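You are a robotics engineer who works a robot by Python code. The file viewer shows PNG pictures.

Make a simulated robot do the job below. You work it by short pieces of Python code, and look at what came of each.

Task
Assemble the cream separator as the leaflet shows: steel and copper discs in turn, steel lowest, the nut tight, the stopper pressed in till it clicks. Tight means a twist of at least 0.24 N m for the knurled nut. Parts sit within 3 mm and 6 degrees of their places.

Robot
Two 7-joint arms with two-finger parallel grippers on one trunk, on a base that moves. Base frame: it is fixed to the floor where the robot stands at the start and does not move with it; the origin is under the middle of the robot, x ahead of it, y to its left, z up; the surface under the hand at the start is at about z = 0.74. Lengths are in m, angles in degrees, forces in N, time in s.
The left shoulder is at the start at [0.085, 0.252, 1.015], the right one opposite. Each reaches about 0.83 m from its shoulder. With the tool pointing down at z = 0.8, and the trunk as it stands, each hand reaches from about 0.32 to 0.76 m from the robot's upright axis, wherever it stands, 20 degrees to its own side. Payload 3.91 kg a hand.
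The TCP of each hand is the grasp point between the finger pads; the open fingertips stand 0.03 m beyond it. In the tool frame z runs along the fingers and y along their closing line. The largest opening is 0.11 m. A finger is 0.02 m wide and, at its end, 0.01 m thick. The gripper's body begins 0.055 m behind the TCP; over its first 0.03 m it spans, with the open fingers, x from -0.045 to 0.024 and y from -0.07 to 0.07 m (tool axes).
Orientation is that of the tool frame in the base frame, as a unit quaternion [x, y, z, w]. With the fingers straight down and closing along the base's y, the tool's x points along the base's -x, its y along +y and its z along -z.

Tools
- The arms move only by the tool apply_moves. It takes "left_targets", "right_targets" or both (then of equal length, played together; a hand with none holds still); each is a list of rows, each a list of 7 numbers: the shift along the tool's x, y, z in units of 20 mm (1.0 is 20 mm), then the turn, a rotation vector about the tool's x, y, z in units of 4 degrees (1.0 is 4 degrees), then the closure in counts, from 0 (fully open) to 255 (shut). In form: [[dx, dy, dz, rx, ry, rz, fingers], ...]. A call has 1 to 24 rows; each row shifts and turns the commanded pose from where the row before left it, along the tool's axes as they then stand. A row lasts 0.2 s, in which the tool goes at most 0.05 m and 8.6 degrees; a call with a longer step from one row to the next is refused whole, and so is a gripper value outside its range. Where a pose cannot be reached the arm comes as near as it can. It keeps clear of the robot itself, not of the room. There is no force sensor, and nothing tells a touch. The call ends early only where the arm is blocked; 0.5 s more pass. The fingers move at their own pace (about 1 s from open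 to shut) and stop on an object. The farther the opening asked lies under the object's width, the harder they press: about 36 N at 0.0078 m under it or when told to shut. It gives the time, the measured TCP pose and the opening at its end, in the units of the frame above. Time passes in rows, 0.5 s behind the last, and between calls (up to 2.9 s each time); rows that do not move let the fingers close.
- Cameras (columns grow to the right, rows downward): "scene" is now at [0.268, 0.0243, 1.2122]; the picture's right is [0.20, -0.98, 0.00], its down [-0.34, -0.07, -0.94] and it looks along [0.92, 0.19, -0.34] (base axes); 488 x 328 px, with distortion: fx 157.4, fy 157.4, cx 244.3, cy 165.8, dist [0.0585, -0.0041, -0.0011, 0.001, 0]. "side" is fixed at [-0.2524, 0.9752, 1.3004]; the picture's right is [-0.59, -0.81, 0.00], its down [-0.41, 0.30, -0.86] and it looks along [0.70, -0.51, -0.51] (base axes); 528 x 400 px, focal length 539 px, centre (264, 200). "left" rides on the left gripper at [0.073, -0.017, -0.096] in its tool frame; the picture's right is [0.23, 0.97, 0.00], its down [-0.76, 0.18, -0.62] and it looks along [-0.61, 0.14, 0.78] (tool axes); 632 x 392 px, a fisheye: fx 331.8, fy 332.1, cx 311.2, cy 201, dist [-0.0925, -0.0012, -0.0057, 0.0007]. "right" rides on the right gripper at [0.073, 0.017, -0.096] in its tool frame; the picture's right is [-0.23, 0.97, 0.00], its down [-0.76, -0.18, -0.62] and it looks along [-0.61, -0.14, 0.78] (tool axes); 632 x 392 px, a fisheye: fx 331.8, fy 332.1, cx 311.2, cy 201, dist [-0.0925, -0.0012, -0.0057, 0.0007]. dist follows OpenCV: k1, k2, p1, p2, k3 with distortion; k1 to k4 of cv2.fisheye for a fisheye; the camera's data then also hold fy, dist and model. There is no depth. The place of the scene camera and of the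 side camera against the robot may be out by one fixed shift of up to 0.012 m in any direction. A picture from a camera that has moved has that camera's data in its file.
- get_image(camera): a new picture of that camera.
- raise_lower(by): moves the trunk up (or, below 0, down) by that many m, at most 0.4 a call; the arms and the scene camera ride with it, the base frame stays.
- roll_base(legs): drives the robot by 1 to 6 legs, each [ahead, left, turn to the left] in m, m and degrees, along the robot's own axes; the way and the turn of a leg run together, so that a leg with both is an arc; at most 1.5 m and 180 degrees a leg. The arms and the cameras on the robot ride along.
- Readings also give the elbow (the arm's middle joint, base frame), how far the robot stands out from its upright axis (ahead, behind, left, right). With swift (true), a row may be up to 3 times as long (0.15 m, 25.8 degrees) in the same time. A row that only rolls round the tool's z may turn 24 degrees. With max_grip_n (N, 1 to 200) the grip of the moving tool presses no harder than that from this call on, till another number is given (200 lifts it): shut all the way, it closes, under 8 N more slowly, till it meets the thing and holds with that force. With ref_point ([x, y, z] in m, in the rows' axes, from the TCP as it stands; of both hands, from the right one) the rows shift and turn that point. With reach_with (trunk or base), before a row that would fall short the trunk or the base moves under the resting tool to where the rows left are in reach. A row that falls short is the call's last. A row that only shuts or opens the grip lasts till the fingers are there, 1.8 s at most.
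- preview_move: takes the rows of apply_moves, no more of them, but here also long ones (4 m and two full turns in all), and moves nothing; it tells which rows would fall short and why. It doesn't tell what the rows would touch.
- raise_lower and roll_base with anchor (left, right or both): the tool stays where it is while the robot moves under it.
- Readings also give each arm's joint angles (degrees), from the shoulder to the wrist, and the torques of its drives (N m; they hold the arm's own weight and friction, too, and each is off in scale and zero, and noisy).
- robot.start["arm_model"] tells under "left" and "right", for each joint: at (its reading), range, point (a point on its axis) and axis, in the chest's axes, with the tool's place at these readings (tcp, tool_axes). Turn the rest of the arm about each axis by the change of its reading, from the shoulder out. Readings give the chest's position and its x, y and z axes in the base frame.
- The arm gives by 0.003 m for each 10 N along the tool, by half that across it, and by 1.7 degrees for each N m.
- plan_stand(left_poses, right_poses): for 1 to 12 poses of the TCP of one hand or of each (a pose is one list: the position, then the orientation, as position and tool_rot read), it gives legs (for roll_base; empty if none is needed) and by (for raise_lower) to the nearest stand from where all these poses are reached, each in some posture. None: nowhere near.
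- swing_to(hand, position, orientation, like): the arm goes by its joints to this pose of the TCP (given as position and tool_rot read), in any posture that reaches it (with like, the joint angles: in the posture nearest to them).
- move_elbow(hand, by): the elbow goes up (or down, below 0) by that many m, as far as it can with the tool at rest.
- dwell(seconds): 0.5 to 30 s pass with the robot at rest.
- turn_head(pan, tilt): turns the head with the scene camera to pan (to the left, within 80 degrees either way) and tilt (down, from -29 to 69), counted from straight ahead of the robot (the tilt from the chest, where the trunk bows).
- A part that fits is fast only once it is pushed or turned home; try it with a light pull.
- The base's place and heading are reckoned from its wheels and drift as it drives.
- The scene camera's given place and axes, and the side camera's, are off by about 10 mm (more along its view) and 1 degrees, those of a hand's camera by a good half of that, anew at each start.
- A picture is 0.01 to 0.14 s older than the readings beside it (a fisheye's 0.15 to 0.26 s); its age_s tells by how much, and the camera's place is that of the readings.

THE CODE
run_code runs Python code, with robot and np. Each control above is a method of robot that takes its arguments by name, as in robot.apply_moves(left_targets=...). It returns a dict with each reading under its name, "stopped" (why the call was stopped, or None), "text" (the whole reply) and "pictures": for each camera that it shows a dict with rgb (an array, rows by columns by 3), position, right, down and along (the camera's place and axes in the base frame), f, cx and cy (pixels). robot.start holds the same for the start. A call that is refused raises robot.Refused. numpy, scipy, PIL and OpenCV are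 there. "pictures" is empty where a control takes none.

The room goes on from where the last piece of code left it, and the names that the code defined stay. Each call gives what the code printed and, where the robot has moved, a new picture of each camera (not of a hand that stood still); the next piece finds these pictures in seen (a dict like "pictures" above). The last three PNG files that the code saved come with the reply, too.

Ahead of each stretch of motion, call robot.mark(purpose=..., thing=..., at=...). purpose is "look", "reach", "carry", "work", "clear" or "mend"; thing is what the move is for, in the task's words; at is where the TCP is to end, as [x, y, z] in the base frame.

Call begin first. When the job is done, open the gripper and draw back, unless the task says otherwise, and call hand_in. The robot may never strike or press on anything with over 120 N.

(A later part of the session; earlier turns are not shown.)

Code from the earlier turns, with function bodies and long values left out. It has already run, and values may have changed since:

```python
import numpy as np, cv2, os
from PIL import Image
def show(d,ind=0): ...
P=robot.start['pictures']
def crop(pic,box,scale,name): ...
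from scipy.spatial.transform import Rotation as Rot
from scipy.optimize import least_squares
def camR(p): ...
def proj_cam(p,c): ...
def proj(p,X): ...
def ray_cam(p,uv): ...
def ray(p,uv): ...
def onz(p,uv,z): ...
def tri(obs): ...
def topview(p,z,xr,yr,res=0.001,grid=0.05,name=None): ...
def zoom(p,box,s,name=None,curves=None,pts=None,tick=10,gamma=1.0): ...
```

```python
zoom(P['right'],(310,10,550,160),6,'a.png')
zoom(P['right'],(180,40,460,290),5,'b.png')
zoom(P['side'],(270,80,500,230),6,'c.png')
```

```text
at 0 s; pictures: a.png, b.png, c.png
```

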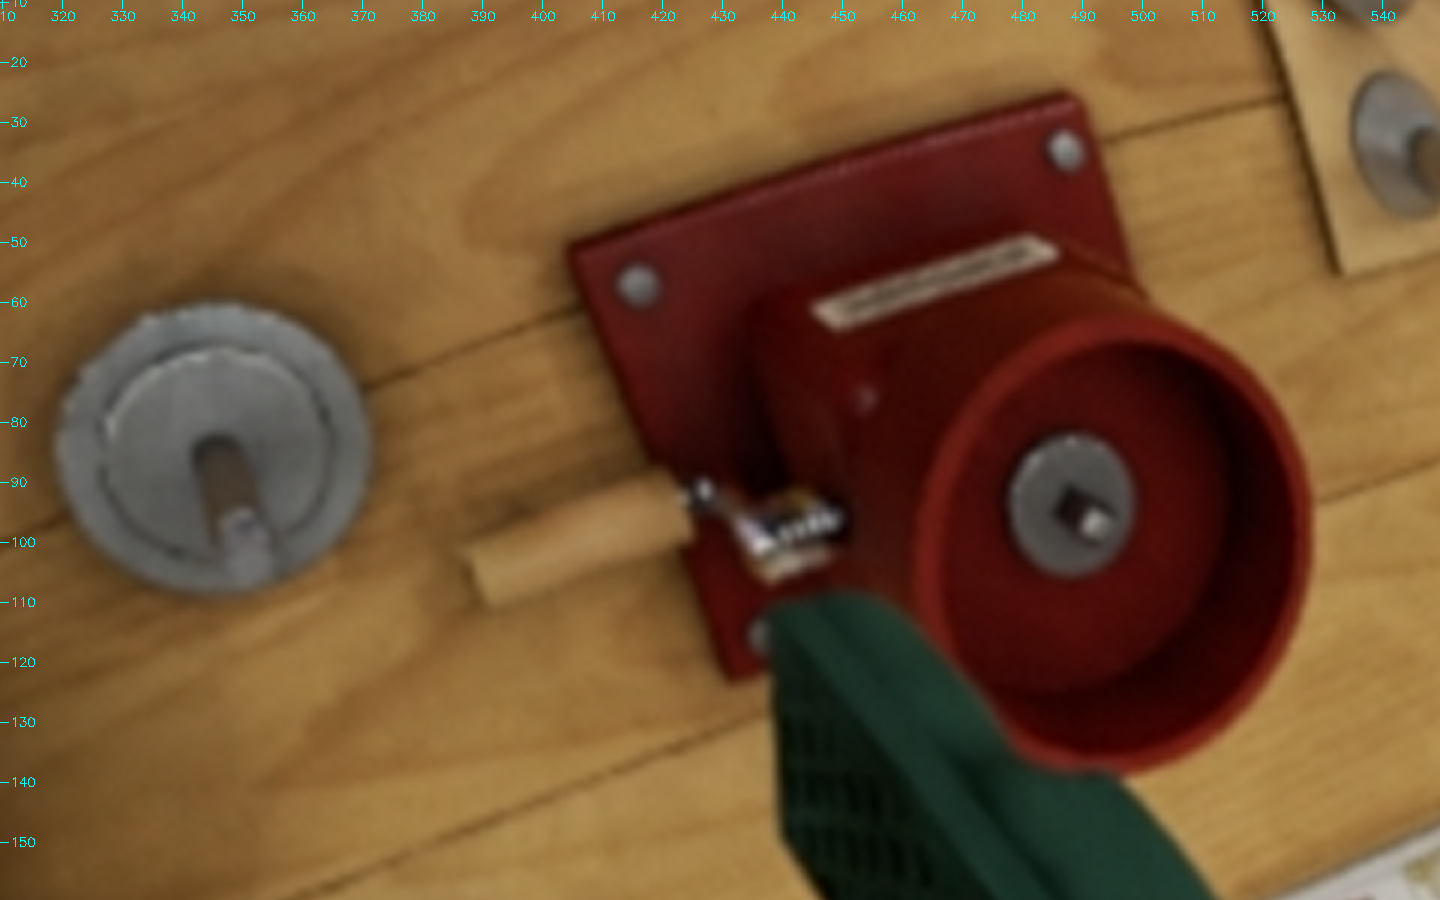

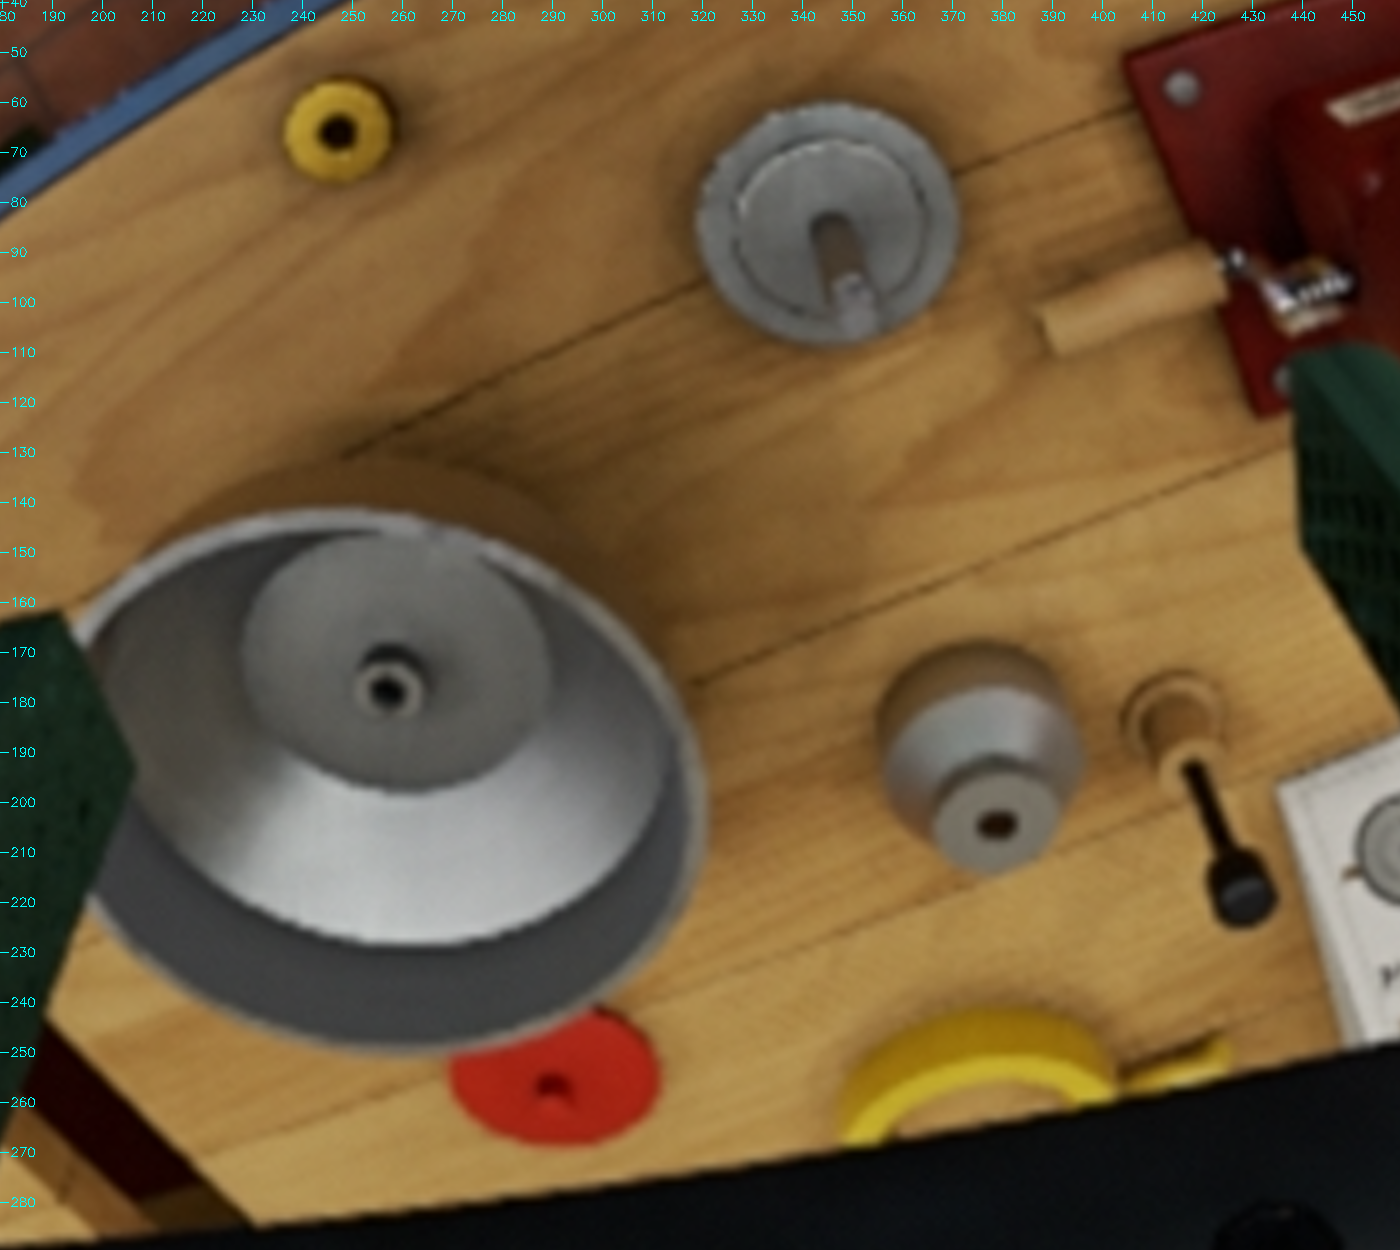

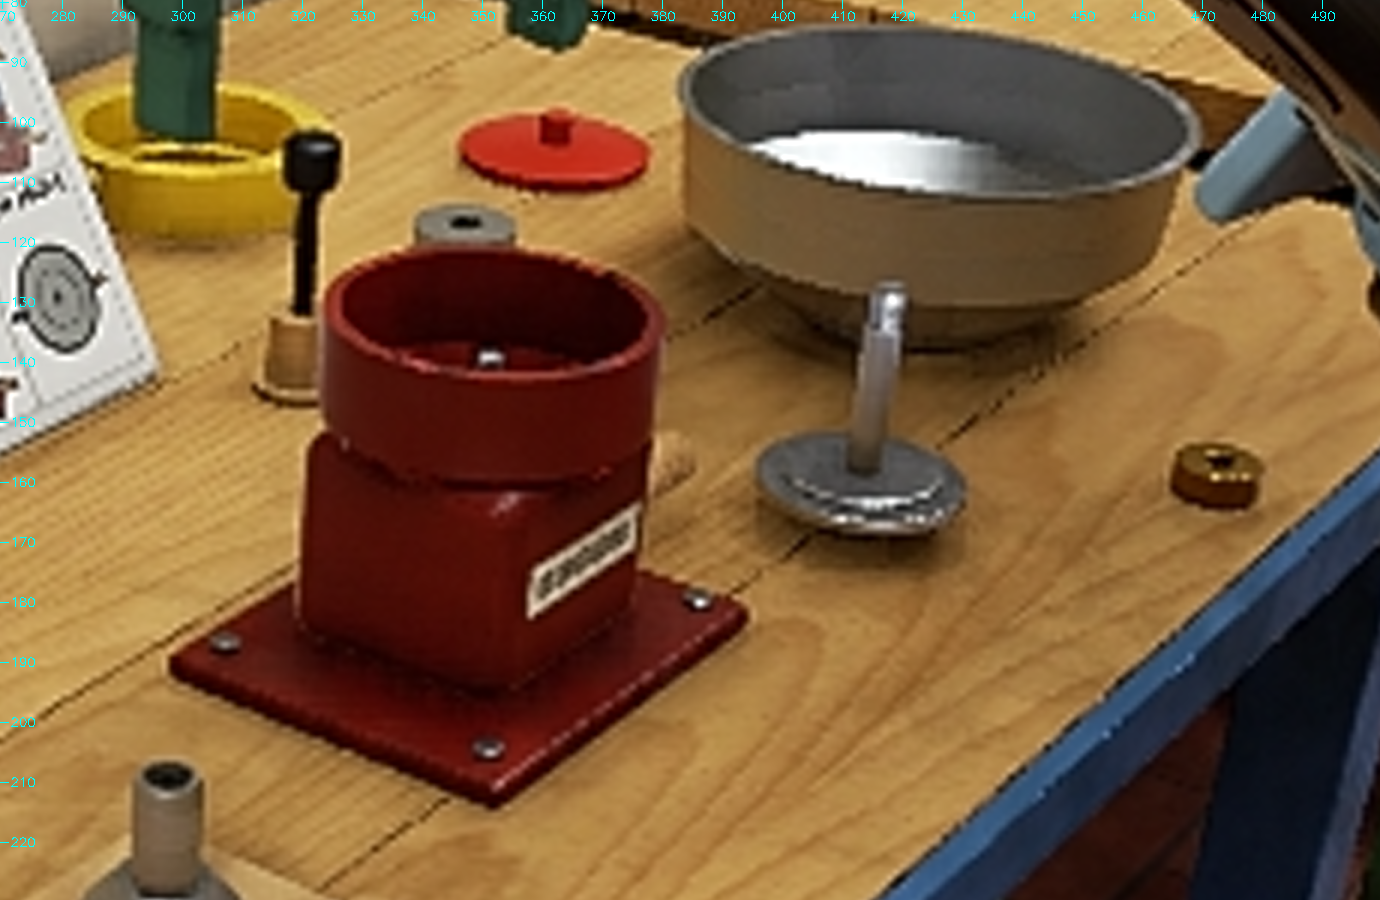

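```python
pts={
'boltFL':dict(right=(487.2,34.6),left=(176.1,88.4),side=(350.9,204.2)),
'boltFR':dict(right=(416,57.2),left=(101.8,102.4),side=(386,179.6)),
'boltBL':dict(left=(188.6,156.1),side=(307,186.6)),
'boltBR':dict(scene=(203.2,297),right=(437.5,115.5)),
'nut':dict(right=(247.2,66),left=(21.2,83.6),side=(472.8,156.6)),
'studtop':dict(right=(350.7,103.6),left=(33,137.2),side=(418,127.8)),
'studbase':dict(right=(345.3,85.2),left=(55.2,115.8),side=(413.5,157.2)),
'spindle':dict(right=(492,96.8),side=(351.2,139.2),scene=(158,295)),
'hood':dict(right=(378.7,204.5),side=(347,116.6),scene=(257.7,248.6)),
'stopper':dict(right=(428.5,220.5),side=(321.7,103),scene=(234.2,228.5)),
'float':dict(right=(289.7,260.7),side=(362.3,98.7),scene=(314.5,234.3)),
'distr':dict(left=(277.2,110.5),side=(297.8,208.8)),
'lfBL':dict(left=(338,236),side=(170.3,205),scene=(103,251.3),right=(580,134)),
'lfBR':dict(side=(296.5,142.7),right=(435,196.8),scene=(226.7,243.3)),
'lfTL':dict(side=(108.2,65),scene=(115.6,165.4),right=(622.7,250)),
'lfTR':dict(side=(251.7,27.5),scene=(226.2,163.8)),
'cuphole':dict(left=(481.4,190),side=(101.3,276.3)),
'tankboss':dict(right=(257.2,177.4),scene=(335.6,301)),
'brdFR':dict(left=(243.3,13.6),side=(364.6,247.8)),
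'brdFL':dict(left=(511.5,39.5),side=(214.3,372)),
'brdBL':dict(left=(496,130.5),side=(140,318.6)),
'brdBR':dict(left=(250.3,123),right=(533,55.5)),
'F1':dict(left=(276.6,47.5),side=(331.5,231.7)),
'F2':dict(left=(339,46.8),side=(306.6,249.2)),
'F3':dict(left=(399.2,50.2),side=(279,269.8)),
'F4':dict(left=(452.2,57.6),side=(248,292.6)),
'F5':dict(left=(497,67.2),side=(213.2,317.8)),
'B2':dict(left=(337.6,104),side=(271.8,233.6)),
'B3':dict(left=(394.6,106),side=(243.8,251.8)),
'B5':dict(left=(488.5,115.2),side=(177.8,295)),
}
def corr(p,d):
    q=dict(p); R=Rot.from_rotvec(d[3:]).as_matrix()
    q['position']=np.asarray(p['position'])+d[:3]
    for k in('right','down','along'): q[k]=R@np.asarray(p[k])
    return q
names=list(pts); cams=['left','right','side','scene']
X0=np.array([tri([(P[c],uv) for c,uv in pts[n].items()])[0] for n in names])
def res(x):
    cs={c:corr(P[c],x[6*i:6*i+6]) for i,c in enumerate(cams)}; X=x[24:].reshape(-1,3); r=[]
    for n,Xi in zip(names,X):
        for c,uv in pts[n].items(): r+=list((proj(cs[c],Xi)-uv)/0.5)
    for i,c in enumerate(cams):
        s=(0.003,0.006) if i<2 else (0.010,0.012)
        r+=list(x[6*i:6*i+3]/s[0])+list(x[6*i+3:6*i+6]/s[1])
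    return np.array(r)
s=least_squares(res,np.r_[np.zeros(24),X0.ravel()],loss='soft_l1')
print(np.sqrt(np.mean(s.fun**2)))
for i,c in enumerate(cams): print(c,s.x[6*i:6*i+3],np.degrees(s.x[6*i+3:6*i+6]))
C0={c:corr(P[c],s.x[6*i:6*i+6]) for i,c in enumerate(cams)}
X=dict(zip(names,s.x[24:].reshape(-1,3)))
for n in names: print(n,X[n],[np.round(proj(C0[c],X[n])-uv,1) for c,uv in pts[n].items()])
# leaflet rectified
def leaf(p,BL,BR,TL,W=1500,name=None):
    H=int(W*np.linalg.norm(TL-BL)/np.linalg.norm(BR-BL))
    a,b=np.meshgrid(np.linspace(-0.01,1.01,W),np.linspace(1.01,-0.01,H))
    uv=proj(p,BL+a[...,None]*(BR-BL)+b[...,None]*(TL-BL)).astype(np.float32)
    im=cv2.remap(p['rgb'],uv[...,0],uv[...,1],cv2.INTER_CUBIC)
    if name: Image.fromarray(im).save(name)
    return im
leaf(C0['side'],X['lfBL'],X['lfBR'],X['lfTL'],name='a.png'); leaf(C0['left'],X['lfBL'],X['lfBR'],X['lfTL'],name='b.png');leaf(C0['right'],X['lfBL'],X['lfBR'],X['lfTL'],name='c.png')
```

```text
0.4306485196928222
left [-0.0001  0.0003 -0.0022] [0.1818 0.2928 0.0773]
right [-0.0004 -0.0005  0.0014] [-0.1426 -0.0066 -0.0486]
side [ 0.0001 -0.0032  0.0049] [-0.1057 -0.4486  0.3109]
scene [0.0076 0.0073 0.0006] [ 0.2784 -1.1279 -0.9117]
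boltFL [0.3957 0.296  0.7652] [array([0.1, 0.2]), array([ 0., -0.]), array([0.2, 0.1])]
boltFR [0.4286 0.1617 0.7652] [array([-0.1, -0. ]), array([0.2, 0. ]), array([ 0.1, -0.2])]
boltBL [0.5006 0.3222 0.7673] [array([-0., -0.]), array([-0., -0.])]
boltBR [0.5385 0.1912 0.7568] [array([-0.2, -0. ]), array([-0.1,  0. ])]
nut [ 0.3917 -0.0896  0.7636] [array([-0.1, -0.2]), array([0.3, 0.2]), array([-0. , -0.1])]
studtop [0.4556 0.0453 0.8469] [array([-0.1, -0.2]), array([-0.1,  0.1]), array([-0.3, -0.1])]
studbase [0.4545 0.0454 0.7749] [array([0.1, 0.1]), array([-0.1,  0.1]), array([0.2, 0.2])]
spindle [0.4637 0.2416 0.8669] [array([-0. , -0.1]), array([-0.1, -0. ]), array([-0. , -0.1])]
hood [0.6582 0.0637 0.8135] [array([0.1, 0.1]), array([0.2, 0.2]), array([ 0.1, -0.1])]
stopper [0.6704 0.1399 0.8619] [array([0.2, 0.3]), array([0.1, 0.1]), array([0.2, 0.7])]
float [ 0.7987 -0.1329  0.7793] [array([0.2, 0.1]), array([0.3, 0.3]), array([ 0.1, -0.2])]
distr [0.3863 0.441  0.8104] [array([-0.1, -0.2]), array([-0.3, -0.1])]
lfBL [0.6127 0.5831 0.7595] [array([-0.1,  0. ]), array([-0.1,  0. ]), array([ 0.1, -0.3]), array([ 0.1, -0.9])]
lfBR [0.7123 0.1819 0.7572] [array([-0.5, -0.9]), array([-0.3, -0.3]), array([-0.1,  0.3])]
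lfTL [0.7524 0.6176 1.0156] [array([-0., -0.]), array([-0.2,  0.1]), array([-0.2,  0.1])]
lfTR [0.8508 0.2165 1.0166] [array([0. , 0.1]), array([-0. , -0.1])]
cuphole [0.4469 0.7866 0.7784] [array([0. , 0.2]), array([0.1, 0.1])]
tankboss [ 0.5786 -0.1291  0.7825] [array([-0.1,  0. ]), array([-0.1,  0. ])]
brdFR [0.2821 0.371  0.7556] [array([-0.1, -0.1]), array([-0.1, -0. ])]
brdFL [0.1929 0.7344 0.7578] [array([-0. , -0.2]), array([-0.1, -0.1])]
brdBL [0.3446 0.7707 0.7581] [array([-0.1, -0.5]), array([-0.3, -0.2])]
brdBR [0.4349 0.4073 0.7571] [array([-0. , -0.4]), array([0.1, 0.6])]
F1 [0.3136 0.4242 0.7935] [array([-0.1, -0.1]), array([-0.2, -0. ])]
F2 [0.2967 0.4932 0.7947] [array([0., 0.]), array([0.1, 0. ])]
F3 [0.2797 0.5624 0.794 ] [array([0.1, 0.2]), array([0.2, 0.1])]
F4 [0.2635 0.6316 0.7932] [array([0.1, 0.2]), array([0.2, 0.1])]
F5 [0.247  0.701  0.7937] [array([0. , 0.1]), array([0.1, 0.1])]
B2 [0.3688 0.5107 0.7935] [array([0. , 0.1]), array([0.1, 0.1])]
B3 [0.3517 0.5801 0.7942] [array([0. , 0.1]), array([0.1, 0. ])]
B5 [0.3184 0.7181 0.7941] [array([0. , 0.1]), array([0.1, 0.1])]
at 0 s; pictures: a.png, b.png, c.png
```

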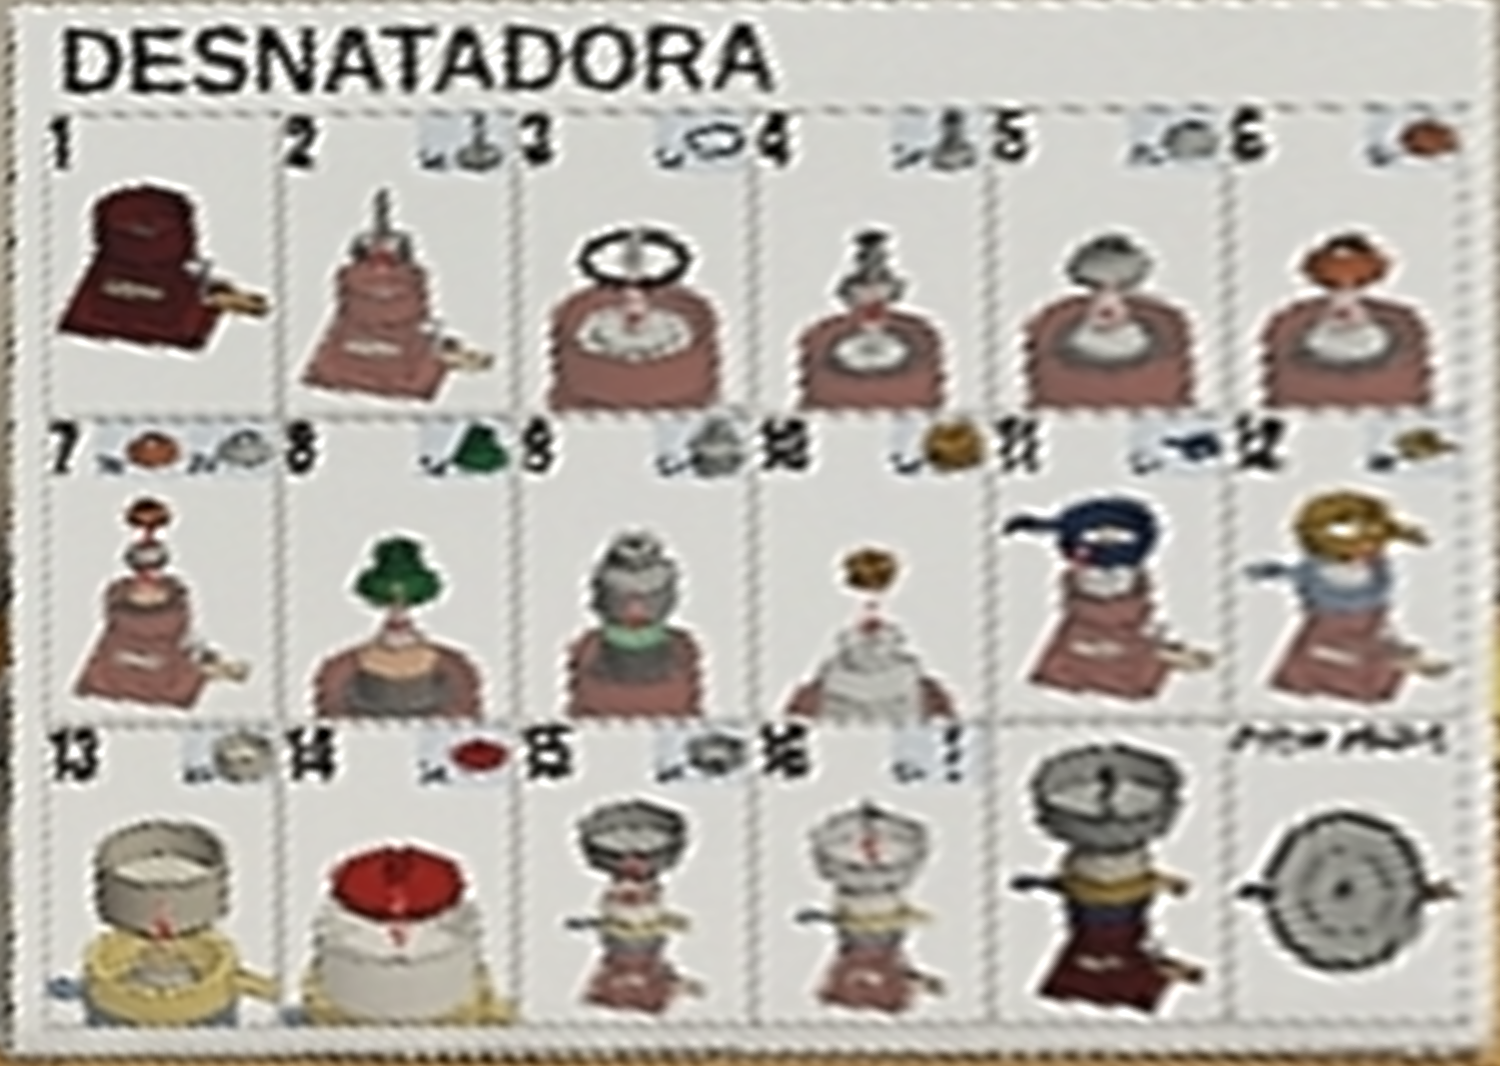

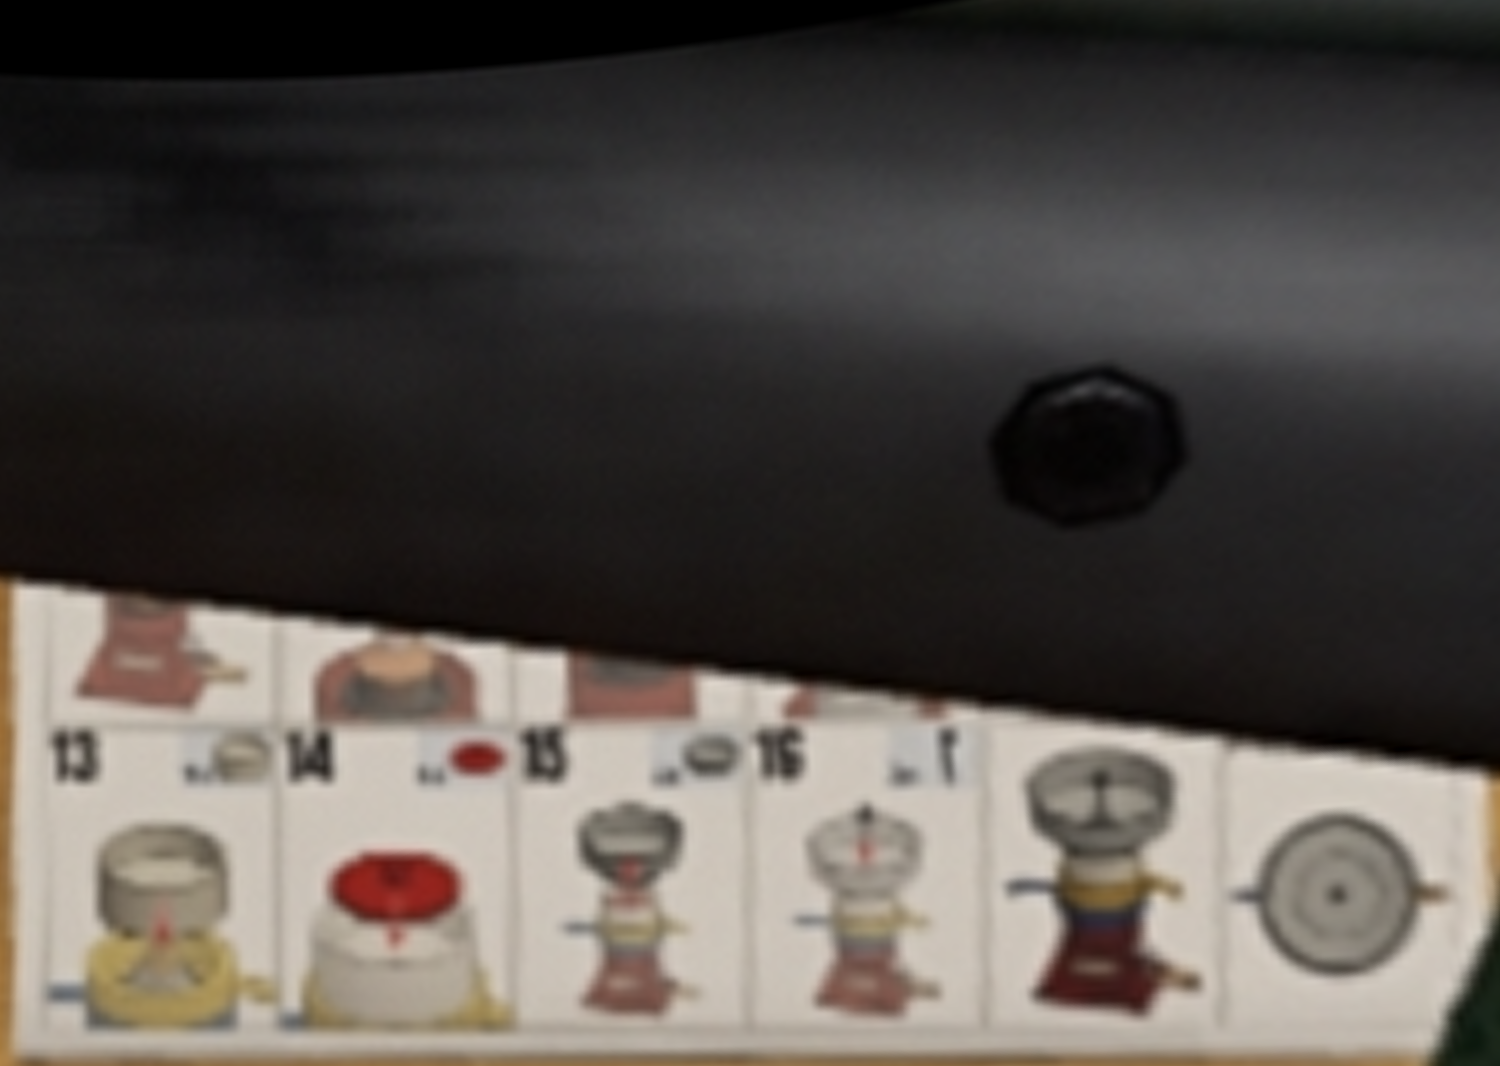

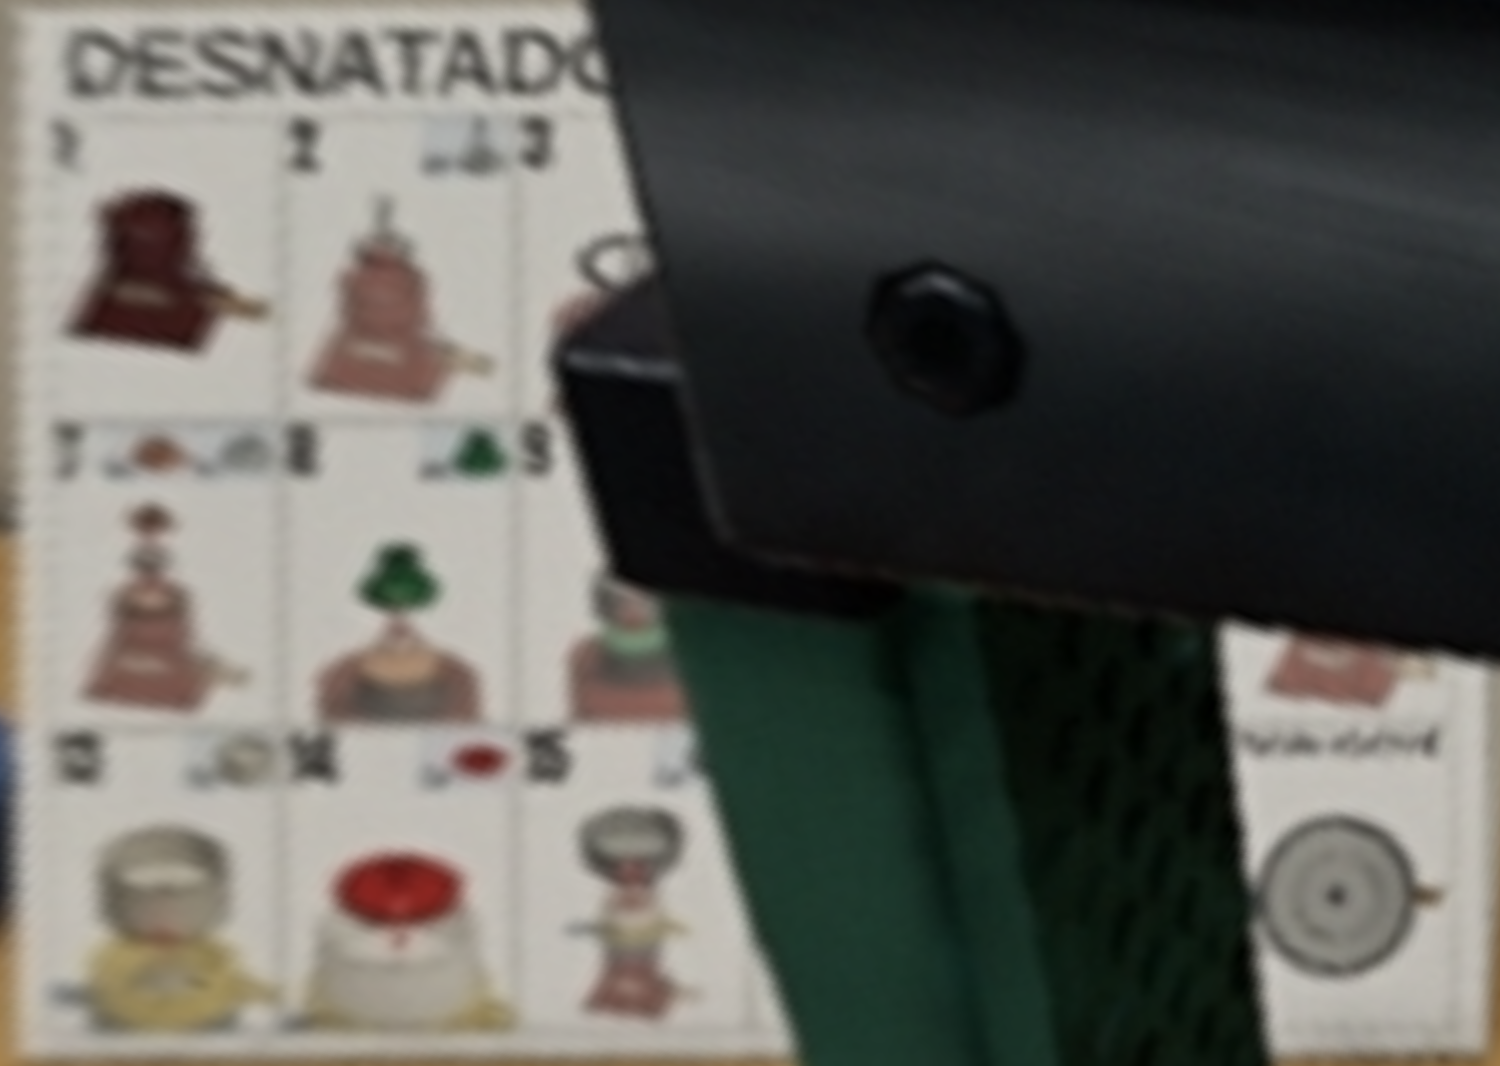

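```python
def Rdown(yaw,pitch=0,roll=0):
    # fingers down; yaw about base z; pitch>0 leans the fingertips away from the robot
    return Rot.from_euler('z',yaw,degrees=True)*Rot.from_euler('y',-pitch,degrees=True)*Rot.from_euler('x',roll,degrees=True)*Rot.from_quat([0,1,0,0])
def pose7(p,R): return [float(a) for a in p]+[float(a) for a in R.as_quat()]
Y=13.6
H0=np.array([0.464,0.242])
L=[pose7([*H0,0.87],Rdown(Y)),pose7([*H0,1.02],Rdown(Y)),pose7([0.247,0.70,0.79],Rdown(Y)),pose7([0.31,0.42,0.79],Rdown(Y)),pose7([0.447,0.787,0.81],Rdown(Y))]
Rr=[pose7([*H0,0.9],Rdown(Y)),pose7([*H0,1.02],Rdown(Y)),pose7([0.658,0.064,0.81],Rdown(Y)),pose7([0.39,-0.09,0.78],Rdown(Y)),pose7([0.67,0.14,0.86],Rdown(Y))]
def ps(**k):
    try:
        r=robot.plan_stand(**k); print(r['text'] if isinstance(r,dict) else r)
    except Exception as e: print('ERR',e)
ps(left_poses=L); ps(right_poses=Rr); ps(left_poses=L,right_poses=Rr)
ps(left_poses=L+[pose7([0.64,0.70,0.79],Rdown(Y))])
ps(right_poses=Rr+[pose7([0.86,0.05,0.79],Rdown(Y)),pose7([0.8,-0.133,0.79],Rdown(Y))])
ps(left_poses=L+[pose7([0.64,0.70,0.79],Rdown(Y))],right_poses=Rr+[pose7([0.86,0.05,0.79],Rdown(Y)),pose7([0.8,-0.133,0.79],Rdown(Y)),pose7([*H0,1.2],Rdown(Y))])
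zoom(P['side'],(300,150,528,400),4.5,'a.png')
```

```text
legs: [[0.0, 0.225, 0.0]]
by: 0.1
legs: [[0.075, 0.3, 0.0]]
by: 0.0
legs: [[0.075, 0.3, 0.0], [0.0, 0.0, 15.0]]
by: 0.1
legs: [[0.15, 0.3, 0.0]]
by: 0.2
legs: [[0.15, 0.075, 0.0], [0.0, 0.0, 60.0]]
by: 0.2
legs: None
by: None
at 0 s; pictures: scene, side, a.png
```

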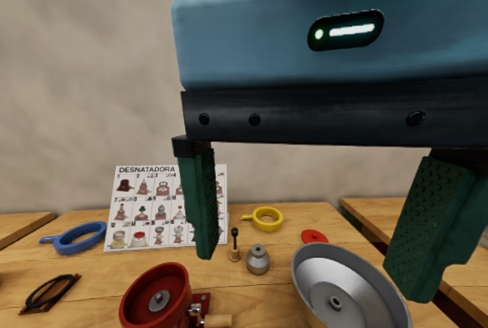

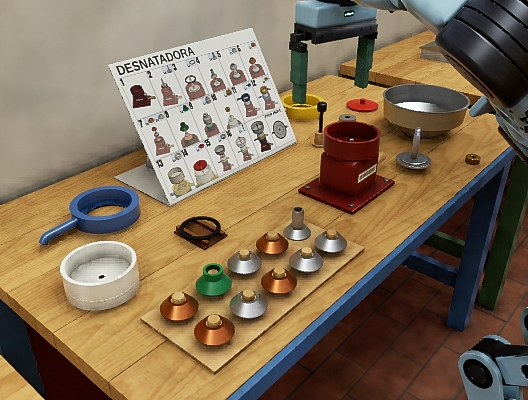

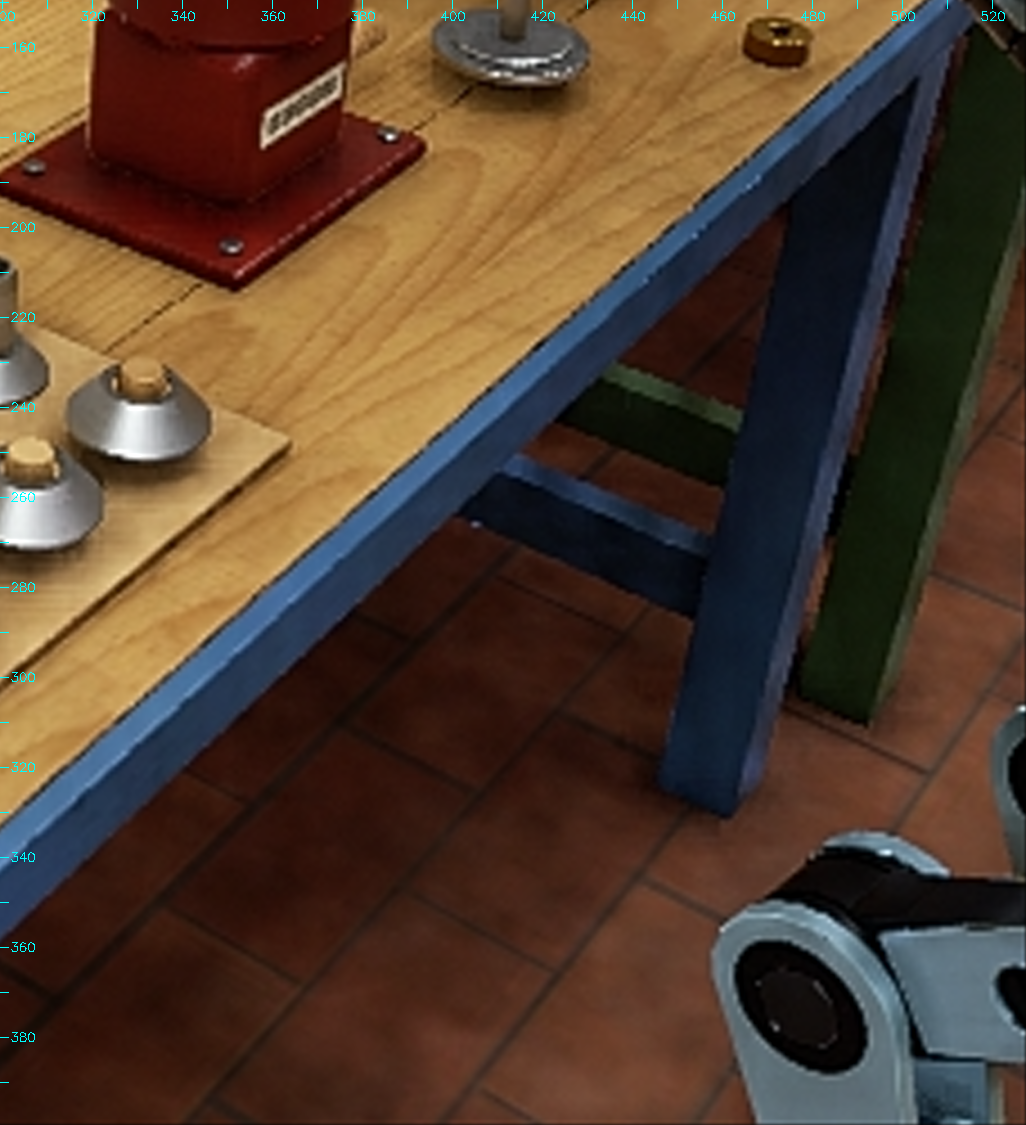

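```python
AM=robot.start['arm_model']
def rodr(a,t):
    K=np.array([[0,-a[2],a[1]],[a[2],0,-a[0]],[-a[1],a[0],0]]); return np.eye(3)+np.sin(t)*K+(1-np.cos(t))*K@K
ARM={}
for h in('left','right'):
    m=AM[h]; ax=np.array(m['axis']); ax/=np.linalg.norm(ax,axis=1,keepdims=True)
    ARM[h]=dict(at=np.radians(m['at']),rng=np.radians(m['range']),pt=np.array(m['point']),ax=ax,tcp=np.array(m['tcp']),R=np.array(m['tool_axes']).T)
def fk(h,q,full=False):
    m=ARM[h]; R=np.eye(3); t=np.zeros(3); ps=[];axs=[]
    for i in range(7):
        ps.append(R@m['pt'][i]+t); axs.append(R@m['ax'][i])
        Ri=rodr(m['ax'][i],q[i]-m['at'][i]); t=t+R@(m['pt'][i]-Ri@m['pt'][i]); R=R@Ri
    p=R@m['tcp']+t; Rt=R@m['R']
    return (p,Rt,np.array(ps),np.array(axs)) if full else (p,Rt)
def ik(h,p,R,q0,margin=3,iters=150):
    m=ARM[h]; lo=m['rng'][:,0]+np.radians(margin); hi=m['rng'][:,1]-np.radians(margin); q=np.clip(q0,lo,hi)
    for it in range(iters):
        pp,Rt,ps,axs=fk(h,q,True)
        e=np.r_[p-pp,0.2*Rot.from_matrix(R@Rt.T).as_rotvec()]
        if np.linalg.norm(e)<2e-4: break
        J=np.vstack([np.cross(axs,pp-ps).T,0.2*axs.T])
        dq=J.T@np.linalg.solve(J@J.T+1e-4*np.eye(6),e)
        bl=((q<=lo+1e-9)&(dq<0))|((q>=hi-1e-9)&(dq>0))
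        if bl.any():
            J[:,bl]=0; dq=J.T@np.linalg.solve(J@J.T+1e-4*np.eye(6),e)
        dq*=min(1,0.25/(np.abs(dq).max()+1e-9)); q=np.clip(q+dq,lo,hi)
    return q,np.linalg.norm(e)
CH0=np.array(robot.start['chest position']); CR0=np.array(robot.start['chest axes']).T
def tochest(p,R,stand=(0,0,0),ch=None,cr=None):
    ch=CH0 if ch is None else ch; cr=CR0 if cr is None else cr
    Rb=Rot.from_euler('z',stand[2],degrees=True).as_matrix(); pb=Rb.T@(np.asarray(p)-np.array([stand[0],stand[1],0]))
    return cr.T@(pb-ch),cr.T@Rb.T@R.as_matrix()
for h in ARM:
    p,Rt,ps_,axs=fk(h,ARM[h]['at'],True); print(h,CH0+CR0@p,[np.round(CH0+CR0@a,3) for a in ps_])
U=np.array([np.cos(np.radians(Y)),np.sin(np.radians(Y))]); V=np.array([-U[1],U[0]])
tg={'left':{'H.87':(*H0,0.89),'H1.05':(*H0,1.05),'F1':(0.314,0.424,0.79),'F1up':(0.314,0.424,0.95),'F5':(0.247,0.70,0.79),'B5':(0.318,0.718,0.79),'ring':(0.48,0.59,0.785),'cup':(0.447,0.787,0.80),'blue':(0.64,0.70,0.79)},
'right':{'H.9':(*H0,0.9),'H1.05':(*H0,1.05),'H1.2':(*H0,1.2),'base':(0.455,0.045,0.83),'hood':(0.658,0.064,0.81),'nut':(0.39,-0.09,0.78),'stop':(0.67,0.14,0.87),'yel':(0.86,0.05,0.79),'float':(0.8,-0.133,0.79)}}
for (u,v) in [(-0.5,0),(-0.45,0),(-0.40,0),(-0.35,0)]:
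    st=(*(H0+u*U+v*V),Y); print('stand',np.round(st,3))
    for h in tg:
        for n,p in tg[h].items():
            q0=np.radians([65.9,60,-7.2,115.6,129.8,-90,16.9])
            pc,Rc=tochest(p,Rdown(Y),st); q,e=ik(h,pc,Rc,q0)
            print('   ',h,n,round(e,4),np.round(np.degrees(q)))
```

```text
left [0.3048 0.4606 1.0733] [array([0.084, 0.182, 1.015]), array([0.084, 0.252, 1.015]), array([0.054, 0.333, 1.064]), array([0.011, 0.525, 1.193]), array([0.107, 0.52 , 1.228]), array([0.305, 0.46 , 1.263]), array([0.305, 0.46 , 1.208])]
right [0.3638 0.0167 1.1419] [array([ 0.084, -0.182,  1.015]), array([ 0.084, -0.252,  1.015]), array([ 0.17 , -0.261,  1.063]), array([ 0.37 , -0.256,  1.187]), array([ 0.386, -0.171,  1.243]), array([0.364, 0.017, 1.332]), array([0.364, 0.017, 1.277])]
stand [-0.022  0.124 13.6  ]
    left H.87 0.0 [ 116.    9.  -68.   91.   81. -111.   79.]
    left H1.05 0.0 [ 142.    7.  -73.   78.  103. -112.   75.]
    left F1 0.0 [  85.   47.  -52.  132.   74. -112.   73.]
    left F1up 0.0 [ 122.   49.  -62.  127.  105. -112.   81.]
    left F5 0.0001 [ 22.  80.  14. 114.  82. -94.  22.]
    left B5 0.0 [  68.   70.  -25.  100.   75. -102.   18.]
    left ring 0.0 [  96.   42.  -50.   82.   66. -105.   30.]
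    left cup 0.0 [ 101.   48.  -43.   53.   60. -102.   -4.]
    left blue 0.0611 [121.  14. -59.   5.  56. -85. -10.]
    right H.9 0.0 [ 118.    9.  -68.   91.   82. -111.   79.]
    right H1.05 0.0 [ 142.    7.  -73.   78.  103. -112.   75.]
    right H1.2 0.0371 [ 167.    1.  -89.   52.  123. -112.   59.]
    right base 0.0 [  98.   41.  -57.  121.   80. -112.   72.]
    right hood 0.0 [ 108.   25.  -59.   68.   66. -104.   35.]
    right nut 0.0001 [  64.   67.  -32.  140.   76. -105.   61.]
    right stop 0.0 [ 119.   12.  -64.   51.   69. -105.   35.]
    right yel 0.0963 [120.   5. -66.   8.  63. -81.   1.]
    right float 0.0362 [121.  18. -55.   5.  54. -86. -14.]
stand [ 0.027  0.136 13.6  ]
    left H.87 0.0001 [ 115.   11.  -68.  102.   84. -112.   89.]
    left H1.05 0.0 [ 141.    9.  -70.   89.  107. -112.   86.]
    left F1 0.0019 [  83.   50.  -52.  141.   76. -112.   80.]
    left F1up 0.0 [ 121.   50.  -57.  136.  111. -112.   89.]
    left F5 0.0 [  11.   66.   33.  123.   75. -108.   19.]
    left B5 0.0001 [ 43.  78.  -5. 110.  80. -97.  21.]
    left ring 0.0 [  90.   48.  -47.   96.   69. -107.   36.]
    left cup 0.0 [  91.   57.  -37.   71.   64. -105.    3.]
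    left blue 0.0195 [120.  16. -56.   7.  56. -88. -10.]
    right H.9 0.0001 [ 117.   10.  -68.  102.   86. -112.   89.]
    right H1.05 0.0 [ 141.    9.  -70.   89.  107. -112.   86.]
    right H1.2 0.0102 [ 167.    6.  -84.   65.  126. -112.   70.]
    right base 0.0 [  97.   44.  -57.  132.   83. -112.   80.]
    right hood 0.0 [ 103.   32.  -58.   84.   69. -107.   44.]
    right nut 0.0319 [ 74.  75. -46. 141.  84. -96.  61.]
    right stop 0.0002 [ 114.   20.  -63.   72.   72. -109.   46.]
    right yel 0.0518 [120.   6. -67.  10.  66. -82.   2.]
    right float 0.0002 [113.  29. -53.  28.  58. -95.  -5.]
stand [ 0.075  0.148 13.6  ]
    left H.87 0.0 [ 115.   11.  -68.  112.   87. -112.   98.]
    left H1.05 0.0 [ 140.   10.  -67.   99.  110. -112.   96.]
    left F1 0.0373 [ 100.   54.  -73.  141.   86. -101.   86.]
    left F1up 0.0159 [ 135.   54.  -69.  141.  120. -103.   92.]
    left F5 0.0001 [  -1.   59.   47.  130.   75. -111.   16.]
    left B5 0.0 [  15.   72.   27.  119.   77. -103.   20.]
    left ring 0.0 [  84.   54.  -43.  108.   71. -107.   42.]
    left cup 0.0 [  79.   65.  -30.   85.   70. -105.    8.]
    left blue 0.0001 [108.  32. -53.  45.  60. -99.   6.]
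    right H.9 0.0 [ 116.   11.  -68.  111.   89. -112.   99.]
    right H1.05 0.0 [ 140.   10.  -67.   99.  110. -112.   96.]
    right H1.2 0.0085 [ 167.    8.  -78.   75.  129. -112.   80.]
    right base 0.0017 [  96.   46.  -58.  141.   86. -112.   89.]
    right hood 0.0 [  99.   37.  -56.   98.   71. -109.   52.]
    right nut 0.0662 [ -2. 111.  16. 141.  97. -65.  56.]
    right stop 0.0 [ 111.   25.  -61.   87.   76. -111.   56.]
    right yel 0.0135 [117.  11. -61.  19.  61. -91.   6.]
    right float 0.0 [ 102.   42.  -48.   58.   61. -102.    7.]
stand [ 0.124  0.16  13.6  ]
    left H.87 0.0001 [ 115.   10.  -69.  120.   91. -112.  109.]
    left H1.05 0.0 [ 140.    9.  -63.  107.  114. -112.  106.]
    left F1 0.0723 [ 154.   41. -133.  141.  102.  -62.   85.]
    left F1up 0.0493 [ 167.   53. -100.  141.  132.  -89.   84.]
    left F5 0.0 [ -12.   52.   59.  136.   75. -111.   12.]
    left B5 0.0 [   6.   61.   40.  127.   74. -111.   17.]
    left ring 0.0001 [  77.   60.  -39.  119.   74. -107.   47.]
    left cup 0.0001 [  64.   73.  -20.   96.   77. -101.   12.]
    left blue 0.0001 [ 100.   42.  -49.   67.   63. -103.   15.]
    right H.9 0.0001 [ 116.   10.  -68.  120.   92. -112.  109.]
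    right H1.05 0.0 [ 140.    9.  -63.  107.  114. -112.  106.]
    right H1.2 0.0069 [ 167.    9.  -73.   83.  132. -112.   89.]
    right base 0.0368 [ 106.   46.  -69.  141.   94. -106.   94.]
    right hood 0.0 [  95.   41.  -54.  110.   74. -111.   59.]
    right nut 0.099 [ 90.  89. -73. 141.  95. -84.  51.]
    right stop 0.0 [ 110.   30.  -62.  100.   80. -112.   65.]
    right yel 0.0001 [110.  23. -58.  49.  62. -99.  20.]
    right float 0.0 [  94.   50.  -43.   76.   65. -105.   15.]
at 0 s; pictures: none, as the robot has not moved
```

```python
LOG=[]; VIEWS=[]
ST={}
def upd(r):
    for k,v in r.items():
        if k not in('pictures','text'): ST[k]=v
    LOG.append({k:v for k,v in r.items() if k not in('pictures','text')})
    return r
upd(robot.start)
def brief(hs=('left','right')):
    for h in hs:
        print(h,ST[h+'_position'],ST[h+'_tool_rot'],'w',ST[h+'_grip_width'],'\n   q',ST[h+'_joint angles'],'tau',ST[h+'_joint torques'])
    print('t',ST['t'],'stopped',ST['stopped'],'chest',ST['chest position'],ST['chest axes'][0],'base',ST['robot x, y, heading'])
robot.mark(purpose='reach',thing='bowl base of the cream separator',at=[0.35,0.23,1.143])
r=upd(robot.roll_base(legs=[[0.012,0.135,13.6]])); print(r['text'])
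r=upd(robot.raise_lower(by=0.12,anchor='both')); print(r['text'])
```

```text
t: 1.9
left_position: [0.1862, 0.6552, 1.0746]
left_tool_rot: [-0.119, 0.993, 0.001, 0.0]
left_grip_width: 0.1101
left_joint angles: [65.9, 125.5, -7.2, 115.6, 129.8, -99.6, 16.9]
left_joint torques: [2.09, 11.08, 6.06, -3.76, -0.02, -0.02, -0.02]
left_elbow: [-0.1144, 0.6488, 1.1947]
right_position: [0.3473, 0.2371, 1.1418]
right_tool_rot: [-0.118, 0.993, 0.0, 0.0]
right_grip_width: 0.1098
right_joint angles: [153.9, 5.3, -65.0, 88.3, 121.2, -115.2, 96.6]
right_joint torques: [13.73, 2.82, 7.43, -1.89, 0.0, 0.16, -0.09]
right_elbow: [0.4178, -0.0234, 1.1865]
trunk travel left (down, up): [-0.275, 0.239]
robot x, y, heading: [-0.0037, 0.1387, 13.7]
stands out: [0.447, 0.319, 0.601, 0.325]
chest position: [0.063, 0.1521, 1.0274]
chest axes: [[0.7968, 0.194, -0.5722], [-0.236, 0.9718, 0.0008], [0.5562, 0.1344, 0.8201]]
head pan, tilt: [11.8, 20.1]
t: 4.4
left_position: [0.1852, 0.6565, 1.0726]
left_tool_rot: [-0.119, 0.993, 0.0, 0.0]
left_grip_width: 0.1101
left_joint angles: [60.0, 117.5, -22.0, 125.9, 116.3, -87.1, 22.4]
left_joint torques: [4.37, 11.96, 7.23, -3.11, 0.16, -0.15, -0.05]
left_elbow: [-0.1227, 0.6786, 1.2648]
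right_position: [0.346, 0.2402, 1.1429]
right_tool_rot: [-0.118, 0.993, 0.0, 0.0]
right_grip_width: 0.1098
right_joint angles: [136.6, 9.7, -74.1, 101.8, 113.1, -103.8, 97.6]
right_joint torques: [15.52, 1.57, 7.91, -2.72, 0.18, -0.05, -0.05]
right_elbow: [0.4307, -0.0459, 1.2479]
trunk travel left (down, up): [-0.395, 0.119]
robot x, y, heading: [-0.0038, 0.1391, 13.8]
stands out: [0.449, 0.293, 0.629, 0.339]
chest position: [0.0423, 0.1486, 1.1387]
chest axes: [[0.8626, 0.2097, -0.4605], [-0.2362, 0.9717, 0.0], [0.4474, 0.1088, 0.8877]]
head pan, tilt: [11.8, 20.1]
at 4 s; pictures: scene, right, left, side
```

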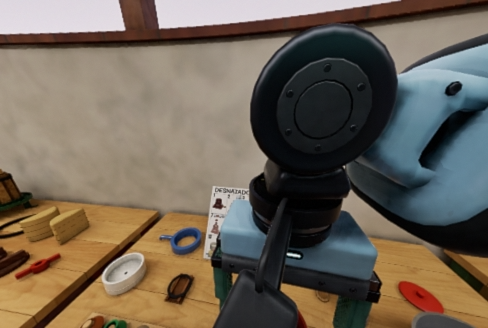

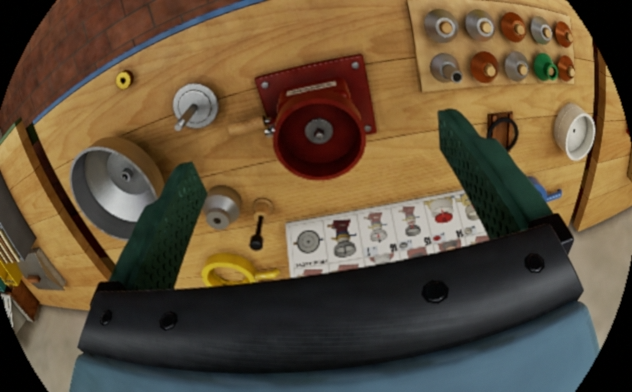

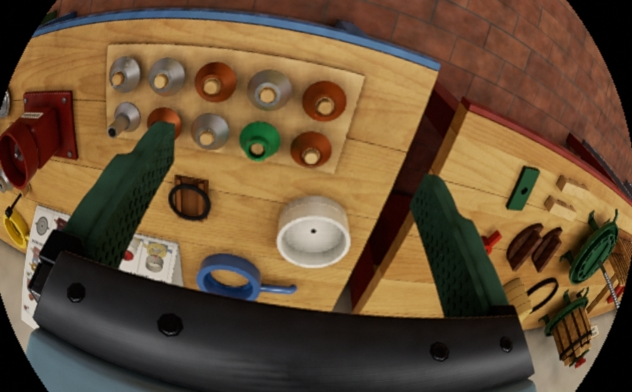

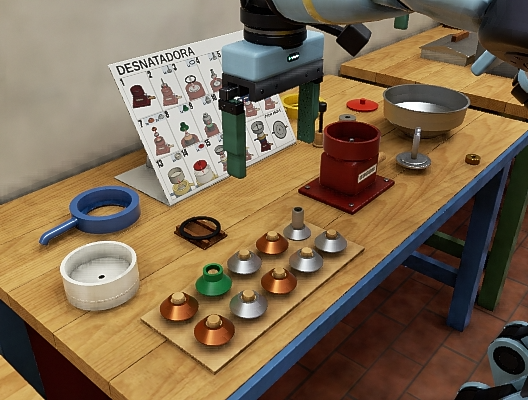

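```python
def grab(cam,n=3,tag=''):
    ps=[]
    for i in range(n):
        r=robot.get_image(camera=cam); ps.append(r['pictures'][cam])
    p=dict(ps[-1]); p['rgb']=np.clip(np.mean([a['rgb'].astype(float) for a in ps],0)+0.5,0,255).astype(np.uint8)
    p['cam']=cam; p['tag']=tag; p['all']=[(a['position'],a['along']) for a in ps]; p['r']={k:v for k,v in r.items() if k not in('pictures',)}
    return p
vr=grab('right',4); vl=grab('left',4)
print(vr['all']); print(vr['r']); print(seen['right']['position'],seen['right']['along'])
print(np.std(vr['rgb'].astype(float)-seen['right']['rgb']))
zoom(vr,(160,45,390,195),6.3,'a.png')
zoom(vl,(90,30,380,320),4.5,'b.png')
zoom(vr,(190,170,500,300),4.7,'c.png')
```

```text
[(array([0.274 , 0.2387, 1.2375]), array([ 0.6233,  0.0068, -0.782 ])), (array([0.274 , 0.2387, 1.2375]), array([ 0.6233,  0.0068, -0.782 ])), (array([0.274 , 0.2387, 1.2375]), array([ 0.6233,  0.0068, -0.782 ])), (array([0.274 , 0.2387, 1.2375]), array([ 0.6233,  0.0068, -0.782 ]))]
{'stopped': None, 'text': 'taken', 'taken': ''}
[0.274  0.2387 1.2375] [ 0.6233  0.0068 -0.782 ]
0.8898874896272732
at 4 s; pictures: a.png, b.png, c.png
```

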